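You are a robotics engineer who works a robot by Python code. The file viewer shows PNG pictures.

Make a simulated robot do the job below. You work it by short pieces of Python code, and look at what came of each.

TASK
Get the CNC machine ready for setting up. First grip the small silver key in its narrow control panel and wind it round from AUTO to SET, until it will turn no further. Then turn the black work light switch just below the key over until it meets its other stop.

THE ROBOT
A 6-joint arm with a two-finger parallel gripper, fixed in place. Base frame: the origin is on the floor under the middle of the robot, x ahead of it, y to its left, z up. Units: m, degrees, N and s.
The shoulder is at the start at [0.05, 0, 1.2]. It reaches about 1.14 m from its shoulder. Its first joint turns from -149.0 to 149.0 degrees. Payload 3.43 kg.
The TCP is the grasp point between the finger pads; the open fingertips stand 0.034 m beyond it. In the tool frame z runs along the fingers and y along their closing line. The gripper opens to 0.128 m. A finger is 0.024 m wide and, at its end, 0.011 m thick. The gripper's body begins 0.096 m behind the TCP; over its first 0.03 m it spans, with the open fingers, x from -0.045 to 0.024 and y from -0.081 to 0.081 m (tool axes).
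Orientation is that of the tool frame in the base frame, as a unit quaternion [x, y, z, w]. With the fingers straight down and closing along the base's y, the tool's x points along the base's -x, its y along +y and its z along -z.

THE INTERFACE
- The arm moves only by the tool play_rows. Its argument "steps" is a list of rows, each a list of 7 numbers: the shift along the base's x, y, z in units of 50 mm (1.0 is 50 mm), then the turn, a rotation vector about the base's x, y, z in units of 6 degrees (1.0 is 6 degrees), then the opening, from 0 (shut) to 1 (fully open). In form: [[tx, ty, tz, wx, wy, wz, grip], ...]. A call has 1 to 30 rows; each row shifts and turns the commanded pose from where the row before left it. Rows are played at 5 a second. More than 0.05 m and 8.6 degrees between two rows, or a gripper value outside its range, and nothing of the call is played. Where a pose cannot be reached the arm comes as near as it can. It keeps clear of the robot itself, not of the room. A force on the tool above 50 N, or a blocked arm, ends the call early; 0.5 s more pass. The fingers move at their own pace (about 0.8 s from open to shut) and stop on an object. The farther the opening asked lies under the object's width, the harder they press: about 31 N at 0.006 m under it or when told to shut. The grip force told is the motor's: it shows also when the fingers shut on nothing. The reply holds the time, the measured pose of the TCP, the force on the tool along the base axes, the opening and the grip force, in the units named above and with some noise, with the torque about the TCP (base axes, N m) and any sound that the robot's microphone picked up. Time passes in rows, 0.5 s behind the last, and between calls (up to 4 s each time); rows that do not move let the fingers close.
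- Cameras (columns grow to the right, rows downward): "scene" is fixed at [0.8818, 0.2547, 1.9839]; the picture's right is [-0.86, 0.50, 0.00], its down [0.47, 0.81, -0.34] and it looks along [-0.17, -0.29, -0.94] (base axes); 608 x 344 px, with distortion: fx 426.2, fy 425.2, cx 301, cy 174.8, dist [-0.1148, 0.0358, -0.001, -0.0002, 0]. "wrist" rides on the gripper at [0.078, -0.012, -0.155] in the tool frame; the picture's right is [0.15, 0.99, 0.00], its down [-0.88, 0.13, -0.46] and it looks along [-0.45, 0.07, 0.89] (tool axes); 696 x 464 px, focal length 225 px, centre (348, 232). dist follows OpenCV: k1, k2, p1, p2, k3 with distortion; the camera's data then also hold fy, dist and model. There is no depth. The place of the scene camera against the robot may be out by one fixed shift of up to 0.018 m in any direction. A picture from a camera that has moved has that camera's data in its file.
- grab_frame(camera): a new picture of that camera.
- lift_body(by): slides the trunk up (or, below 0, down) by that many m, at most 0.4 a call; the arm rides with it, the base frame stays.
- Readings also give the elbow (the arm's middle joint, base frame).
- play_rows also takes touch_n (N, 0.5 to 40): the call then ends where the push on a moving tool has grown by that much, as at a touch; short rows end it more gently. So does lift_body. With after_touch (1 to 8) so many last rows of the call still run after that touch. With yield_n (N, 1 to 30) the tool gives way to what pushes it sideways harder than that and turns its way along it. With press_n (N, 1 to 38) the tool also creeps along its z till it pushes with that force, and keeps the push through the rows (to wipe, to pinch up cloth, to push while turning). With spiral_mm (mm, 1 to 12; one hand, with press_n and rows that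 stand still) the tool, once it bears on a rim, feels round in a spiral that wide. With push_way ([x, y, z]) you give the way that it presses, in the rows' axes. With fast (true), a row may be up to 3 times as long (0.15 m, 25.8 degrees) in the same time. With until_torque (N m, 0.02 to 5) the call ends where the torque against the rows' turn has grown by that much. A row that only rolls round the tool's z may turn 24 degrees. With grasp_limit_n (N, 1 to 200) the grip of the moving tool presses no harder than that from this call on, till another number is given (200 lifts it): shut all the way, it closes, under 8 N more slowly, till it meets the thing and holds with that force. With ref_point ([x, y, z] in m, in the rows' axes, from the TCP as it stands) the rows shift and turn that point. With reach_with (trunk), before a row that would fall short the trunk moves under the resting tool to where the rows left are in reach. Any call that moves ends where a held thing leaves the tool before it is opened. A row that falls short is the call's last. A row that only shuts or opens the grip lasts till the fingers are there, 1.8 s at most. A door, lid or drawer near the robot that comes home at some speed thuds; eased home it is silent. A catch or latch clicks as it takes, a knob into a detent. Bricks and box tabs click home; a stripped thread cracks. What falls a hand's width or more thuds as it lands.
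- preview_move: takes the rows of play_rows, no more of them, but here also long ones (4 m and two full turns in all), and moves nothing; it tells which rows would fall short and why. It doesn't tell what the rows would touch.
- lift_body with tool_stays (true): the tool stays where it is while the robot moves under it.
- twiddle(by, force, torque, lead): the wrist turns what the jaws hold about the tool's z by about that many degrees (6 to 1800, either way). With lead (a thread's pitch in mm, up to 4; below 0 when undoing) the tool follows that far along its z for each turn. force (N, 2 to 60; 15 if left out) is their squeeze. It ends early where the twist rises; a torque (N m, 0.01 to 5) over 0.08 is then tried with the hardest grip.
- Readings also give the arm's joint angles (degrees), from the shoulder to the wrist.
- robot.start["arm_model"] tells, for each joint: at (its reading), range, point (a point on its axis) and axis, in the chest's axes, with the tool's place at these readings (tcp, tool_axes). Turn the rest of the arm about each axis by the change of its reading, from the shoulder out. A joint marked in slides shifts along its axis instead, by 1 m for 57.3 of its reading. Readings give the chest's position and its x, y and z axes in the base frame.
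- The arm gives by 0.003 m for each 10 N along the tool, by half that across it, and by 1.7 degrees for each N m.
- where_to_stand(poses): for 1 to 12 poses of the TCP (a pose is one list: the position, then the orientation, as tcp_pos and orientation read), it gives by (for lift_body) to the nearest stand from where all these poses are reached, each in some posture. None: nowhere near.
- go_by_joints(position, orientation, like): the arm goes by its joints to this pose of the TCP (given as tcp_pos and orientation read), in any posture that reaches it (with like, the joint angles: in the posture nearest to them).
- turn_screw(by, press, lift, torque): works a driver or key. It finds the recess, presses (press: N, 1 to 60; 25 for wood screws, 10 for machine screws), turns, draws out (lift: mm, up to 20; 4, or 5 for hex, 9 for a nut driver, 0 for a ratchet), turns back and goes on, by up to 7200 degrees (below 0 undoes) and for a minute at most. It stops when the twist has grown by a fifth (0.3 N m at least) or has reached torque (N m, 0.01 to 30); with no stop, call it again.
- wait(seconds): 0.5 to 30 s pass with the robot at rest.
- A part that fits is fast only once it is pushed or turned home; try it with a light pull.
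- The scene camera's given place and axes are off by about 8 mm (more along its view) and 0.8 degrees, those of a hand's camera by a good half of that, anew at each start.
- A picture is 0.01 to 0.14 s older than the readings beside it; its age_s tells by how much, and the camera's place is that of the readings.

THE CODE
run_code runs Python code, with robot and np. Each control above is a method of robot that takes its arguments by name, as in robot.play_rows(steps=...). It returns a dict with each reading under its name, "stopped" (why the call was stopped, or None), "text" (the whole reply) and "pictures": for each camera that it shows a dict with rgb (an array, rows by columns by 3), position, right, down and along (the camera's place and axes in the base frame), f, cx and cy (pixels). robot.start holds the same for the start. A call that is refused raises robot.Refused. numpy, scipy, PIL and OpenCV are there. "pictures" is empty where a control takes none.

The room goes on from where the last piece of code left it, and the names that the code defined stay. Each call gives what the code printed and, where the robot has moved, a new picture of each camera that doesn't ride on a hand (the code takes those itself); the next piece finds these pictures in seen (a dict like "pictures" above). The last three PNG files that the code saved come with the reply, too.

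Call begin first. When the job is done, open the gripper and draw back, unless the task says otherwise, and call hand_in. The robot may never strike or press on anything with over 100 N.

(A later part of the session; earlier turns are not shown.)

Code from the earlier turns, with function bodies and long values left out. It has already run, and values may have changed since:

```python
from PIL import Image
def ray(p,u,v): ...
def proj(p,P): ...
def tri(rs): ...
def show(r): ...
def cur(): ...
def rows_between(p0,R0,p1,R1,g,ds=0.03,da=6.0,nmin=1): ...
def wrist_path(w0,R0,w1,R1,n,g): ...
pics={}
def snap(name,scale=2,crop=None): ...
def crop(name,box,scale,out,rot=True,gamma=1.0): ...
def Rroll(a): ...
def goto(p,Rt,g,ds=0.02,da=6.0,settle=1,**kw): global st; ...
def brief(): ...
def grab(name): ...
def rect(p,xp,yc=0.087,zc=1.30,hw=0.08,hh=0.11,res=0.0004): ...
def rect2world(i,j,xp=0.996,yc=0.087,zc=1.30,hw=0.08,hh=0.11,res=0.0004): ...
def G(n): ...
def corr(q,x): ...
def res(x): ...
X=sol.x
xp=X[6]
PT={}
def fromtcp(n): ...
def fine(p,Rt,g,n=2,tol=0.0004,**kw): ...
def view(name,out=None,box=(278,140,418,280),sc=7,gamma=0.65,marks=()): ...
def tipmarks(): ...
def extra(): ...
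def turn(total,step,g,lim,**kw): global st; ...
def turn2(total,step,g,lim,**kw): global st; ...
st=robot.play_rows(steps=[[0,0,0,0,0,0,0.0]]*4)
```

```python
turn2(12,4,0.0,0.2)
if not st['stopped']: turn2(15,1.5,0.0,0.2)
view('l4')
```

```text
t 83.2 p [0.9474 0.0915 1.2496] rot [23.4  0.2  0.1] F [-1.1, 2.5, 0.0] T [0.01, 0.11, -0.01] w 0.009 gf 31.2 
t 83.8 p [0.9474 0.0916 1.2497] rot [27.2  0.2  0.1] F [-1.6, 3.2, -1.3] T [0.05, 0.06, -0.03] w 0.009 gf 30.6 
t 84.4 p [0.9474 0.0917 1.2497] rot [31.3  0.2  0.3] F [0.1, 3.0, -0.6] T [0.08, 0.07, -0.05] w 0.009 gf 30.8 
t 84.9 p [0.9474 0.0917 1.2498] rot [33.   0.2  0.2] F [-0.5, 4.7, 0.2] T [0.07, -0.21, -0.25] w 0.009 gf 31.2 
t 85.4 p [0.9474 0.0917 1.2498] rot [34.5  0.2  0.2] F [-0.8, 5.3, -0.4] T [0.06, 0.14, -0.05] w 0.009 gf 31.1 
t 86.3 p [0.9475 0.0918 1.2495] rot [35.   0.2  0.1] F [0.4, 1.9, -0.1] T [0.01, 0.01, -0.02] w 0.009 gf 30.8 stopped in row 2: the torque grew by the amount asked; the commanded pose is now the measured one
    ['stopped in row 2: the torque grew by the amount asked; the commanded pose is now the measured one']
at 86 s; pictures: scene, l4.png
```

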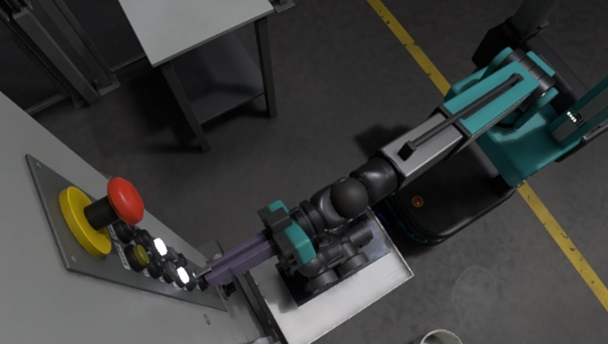

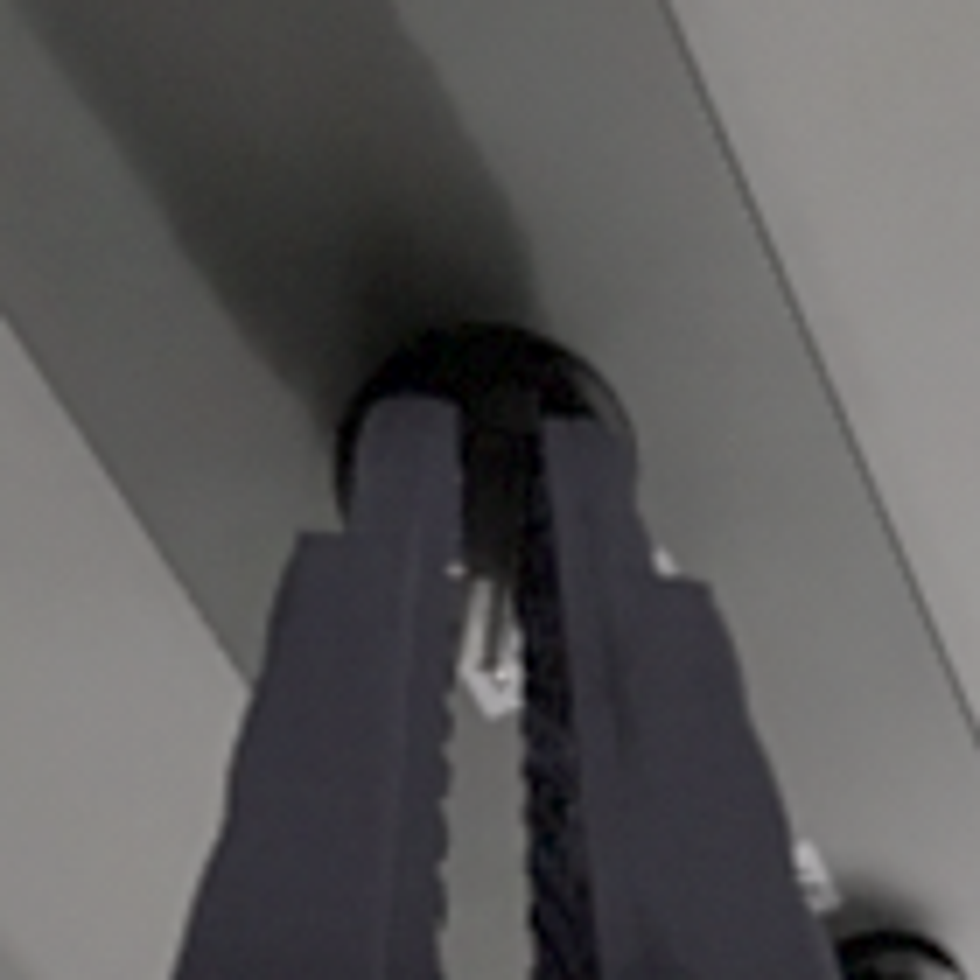

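```python
ok=False
for i in range(4):
    st=robot.play_rows(steps=[[0,0,0,0.3/6,0,0,0.0]]*2,until_torque=0.3);brief()
    if st['stopped'] or st['torque'][0]<-0.22: ok=True;break
if ok:
    st=robot.play_rows(steps=[[0,0,0,0,0,0,0.22]]*4);brief();print(extra())
    assert st['grip_width']>0.025
    st=robot.play_rows(steps=[[-0.1,0,0,0,0,0,0.22]]*9+[[0,0,0,0,0,0,0.22]]*2,touch_n=4);brief();print(extra())
view('l5')
```

```text
t 86.9 p [0.9475 0.0918 1.2495] rot [35.1  0.2  0.2] F [1.7, 2.5, 0.1] T [-0.26, -0.34, -0.08] w 0.009 gf 31.2 
t 88.6 p [0.9483 0.091  1.2493] rot [35.7  0.4  0. ] F [-0.6, -0.6, -0.1] T [0.02, 0.0, -0.01] w 0.028 gf 0.1 
[]
t 91.0 p [0.9028 0.0921 1.2497] rot [35.8  0.4  0. ] F [0.0, -0.5, -0.2] T [-0.01, -0.01, 0.02] w 0.028 gf 0.1 
[]
at 91 s; pictures: scene, l5.png
```

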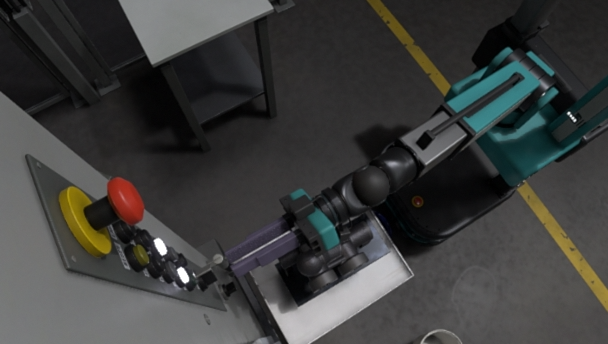

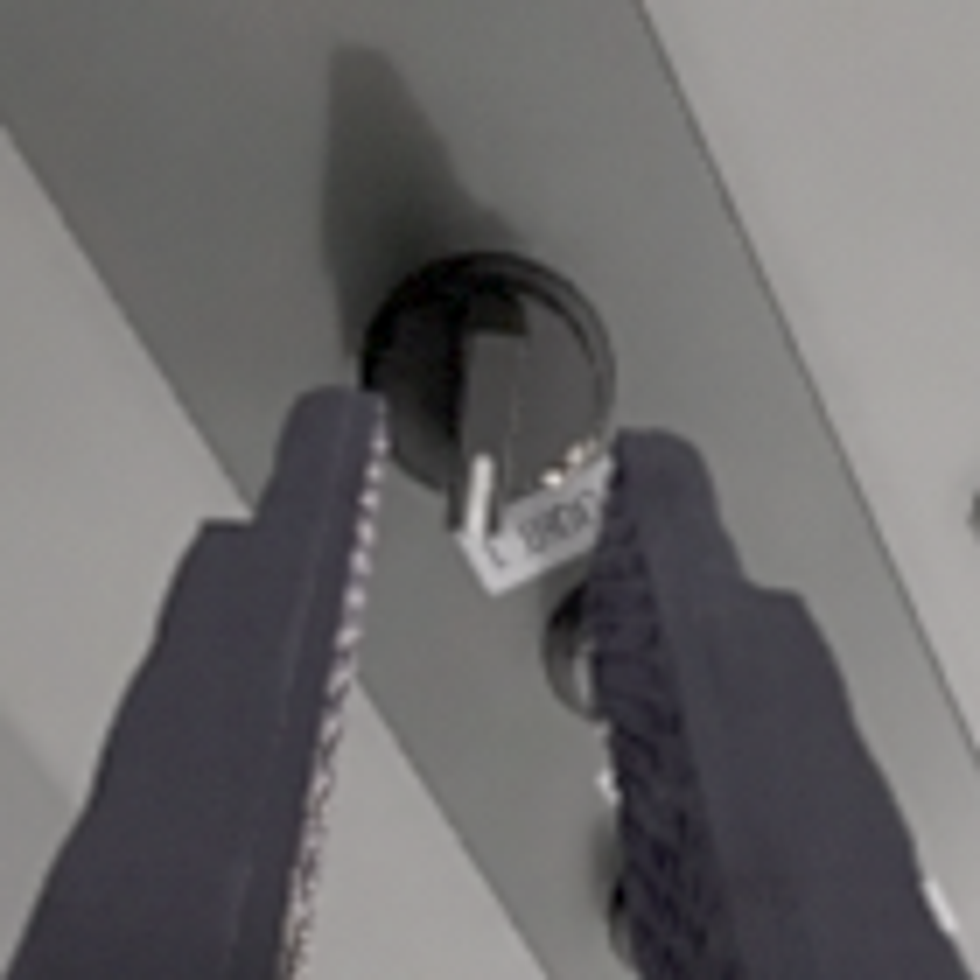

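```python
goto([0.86,0.09,1.27],Rroll(20),0.22,touch_n=6);brief()
goto([0.86,0.09,1.30],Rroll(0),0.5,touch_n=6,settle=3);brief();grab('e1')
goto([0.79,0.09,1.30],Rroll(0),1.0,touch_n=6,settle=3);brief()
st=robot.wait(seconds=3);show(st)
snap('e2')
ims=[rect(corr(pics[n],X),xp,zc=1.36,yc=0.09,hw=0.055,hh=0.15,res=0.0003) for n in ['w2','e1','e2']]
Image.fromarray(np.hstack([(255*(a/255.)**0.75).astype(np.uint8) for a in ims])).save('m.png')
```

```text
t 93.3 p [0.8587 0.091  1.2696] rot [19.9  0.2  0.2] F [-0.1, 0.0, 0.5] T [-0.02, -0.01, -0.01] w 0.028 gf 0.0 
t 95.2 p [0.8596 0.0886 1.2989] rot [-0.1 -0.2 -0.1] F [-0.4, 0.1, -0.4] T [-0.02, -0.01, -0.01] w 0.0637 gf 0.0 
t 98.8 p [0.7908 0.0898 1.2997] rot [-0.1 -0.3 -0.2] F [0.0, -1.2, -0.3] T [0.01, -0.04, -0.03] w 0.1272 gf 0.0 
time: 101.8
tcp_pos: [0.7908, 0.0897, 1.2998]
orientation: [0.0, 0.705, 0.0, 0.709]
wrist_force: [1.2, 0.1, -0.3]
mean force: [-0.09, -0.17, 0.02]
torque: [0.02, -0.02, 0.01]
grip_width: 0.1272
gripper_force: 0.1
joint angles: [-10.3, 119.4, 0.0, 3.3, -20.7, -30.8, 17.9]
elbow: [0.4611, 0.0756, 1.2481]
trunk travel left (down, up): [-0.49, 0.22]
chest position: [0.0001, -0.0002, 1.0137]
chest axes: [[1.0, 0.0, 0.0001], [0.0, 1.0, 0.0], [-0.0001, 0.0, 1.0]]
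at 102 s; pictures: scene, e2.png, m.png
```

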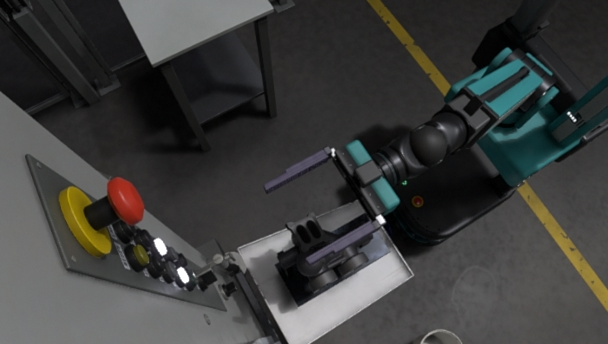

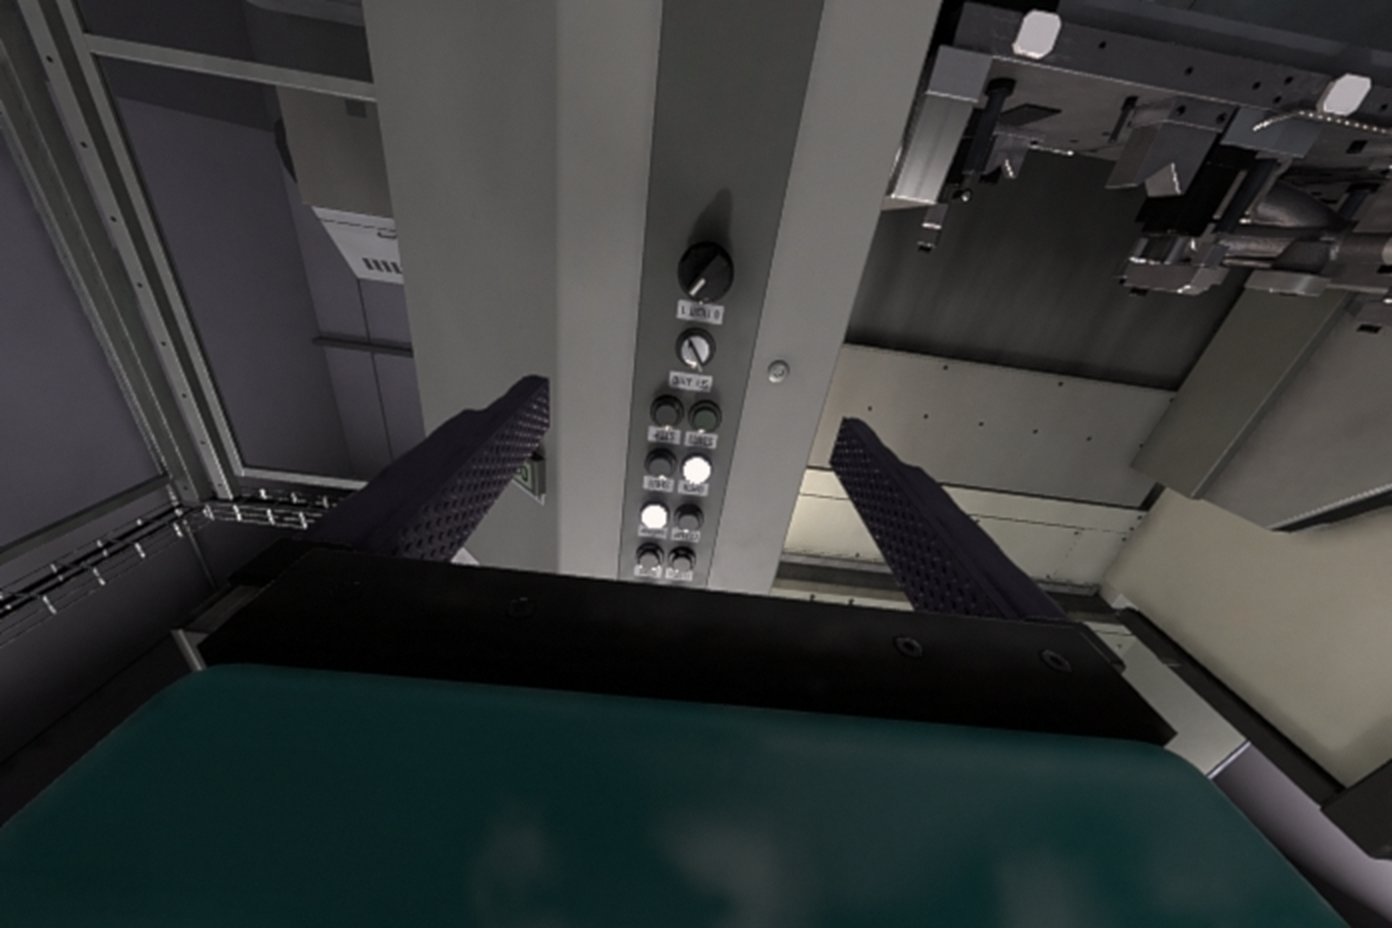

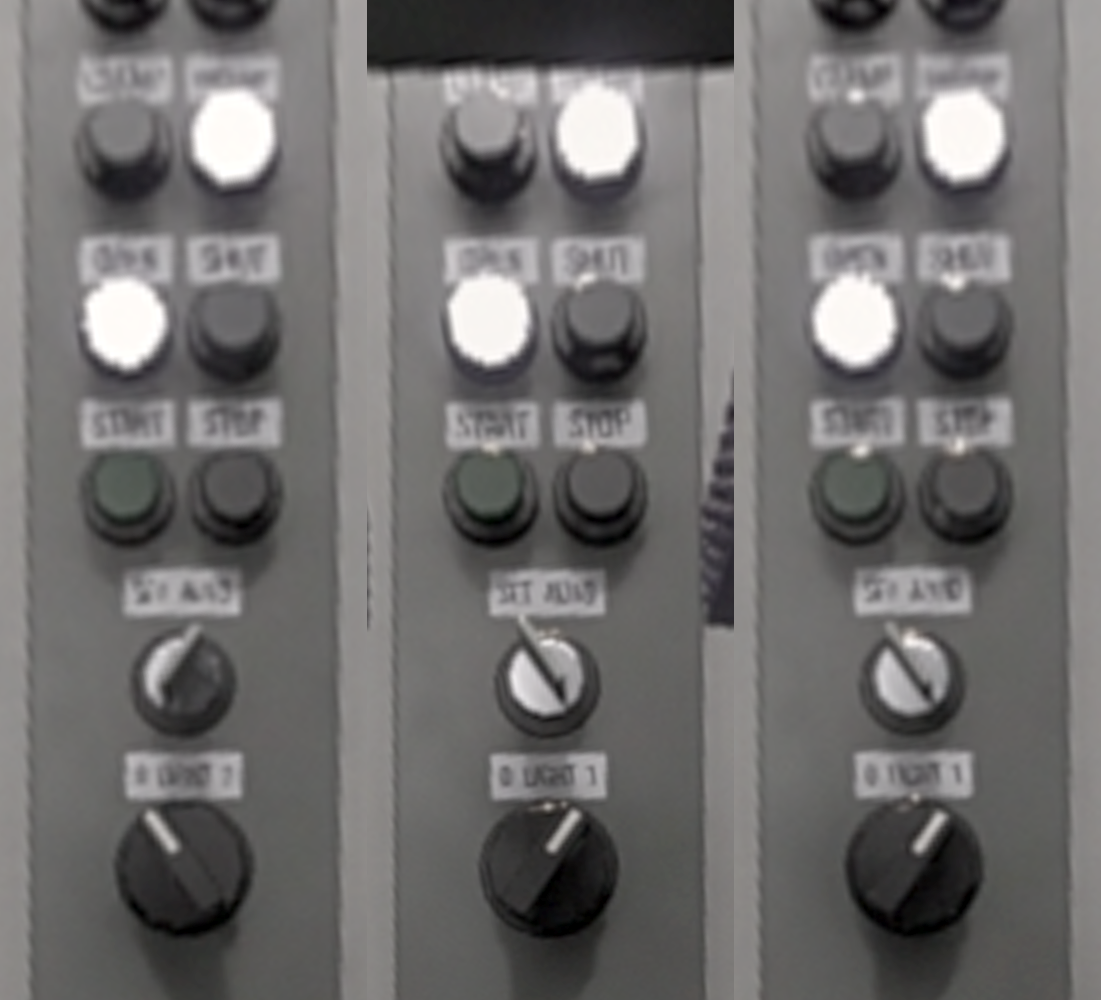

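Request:
hand_in()

```text
Handed in.
```

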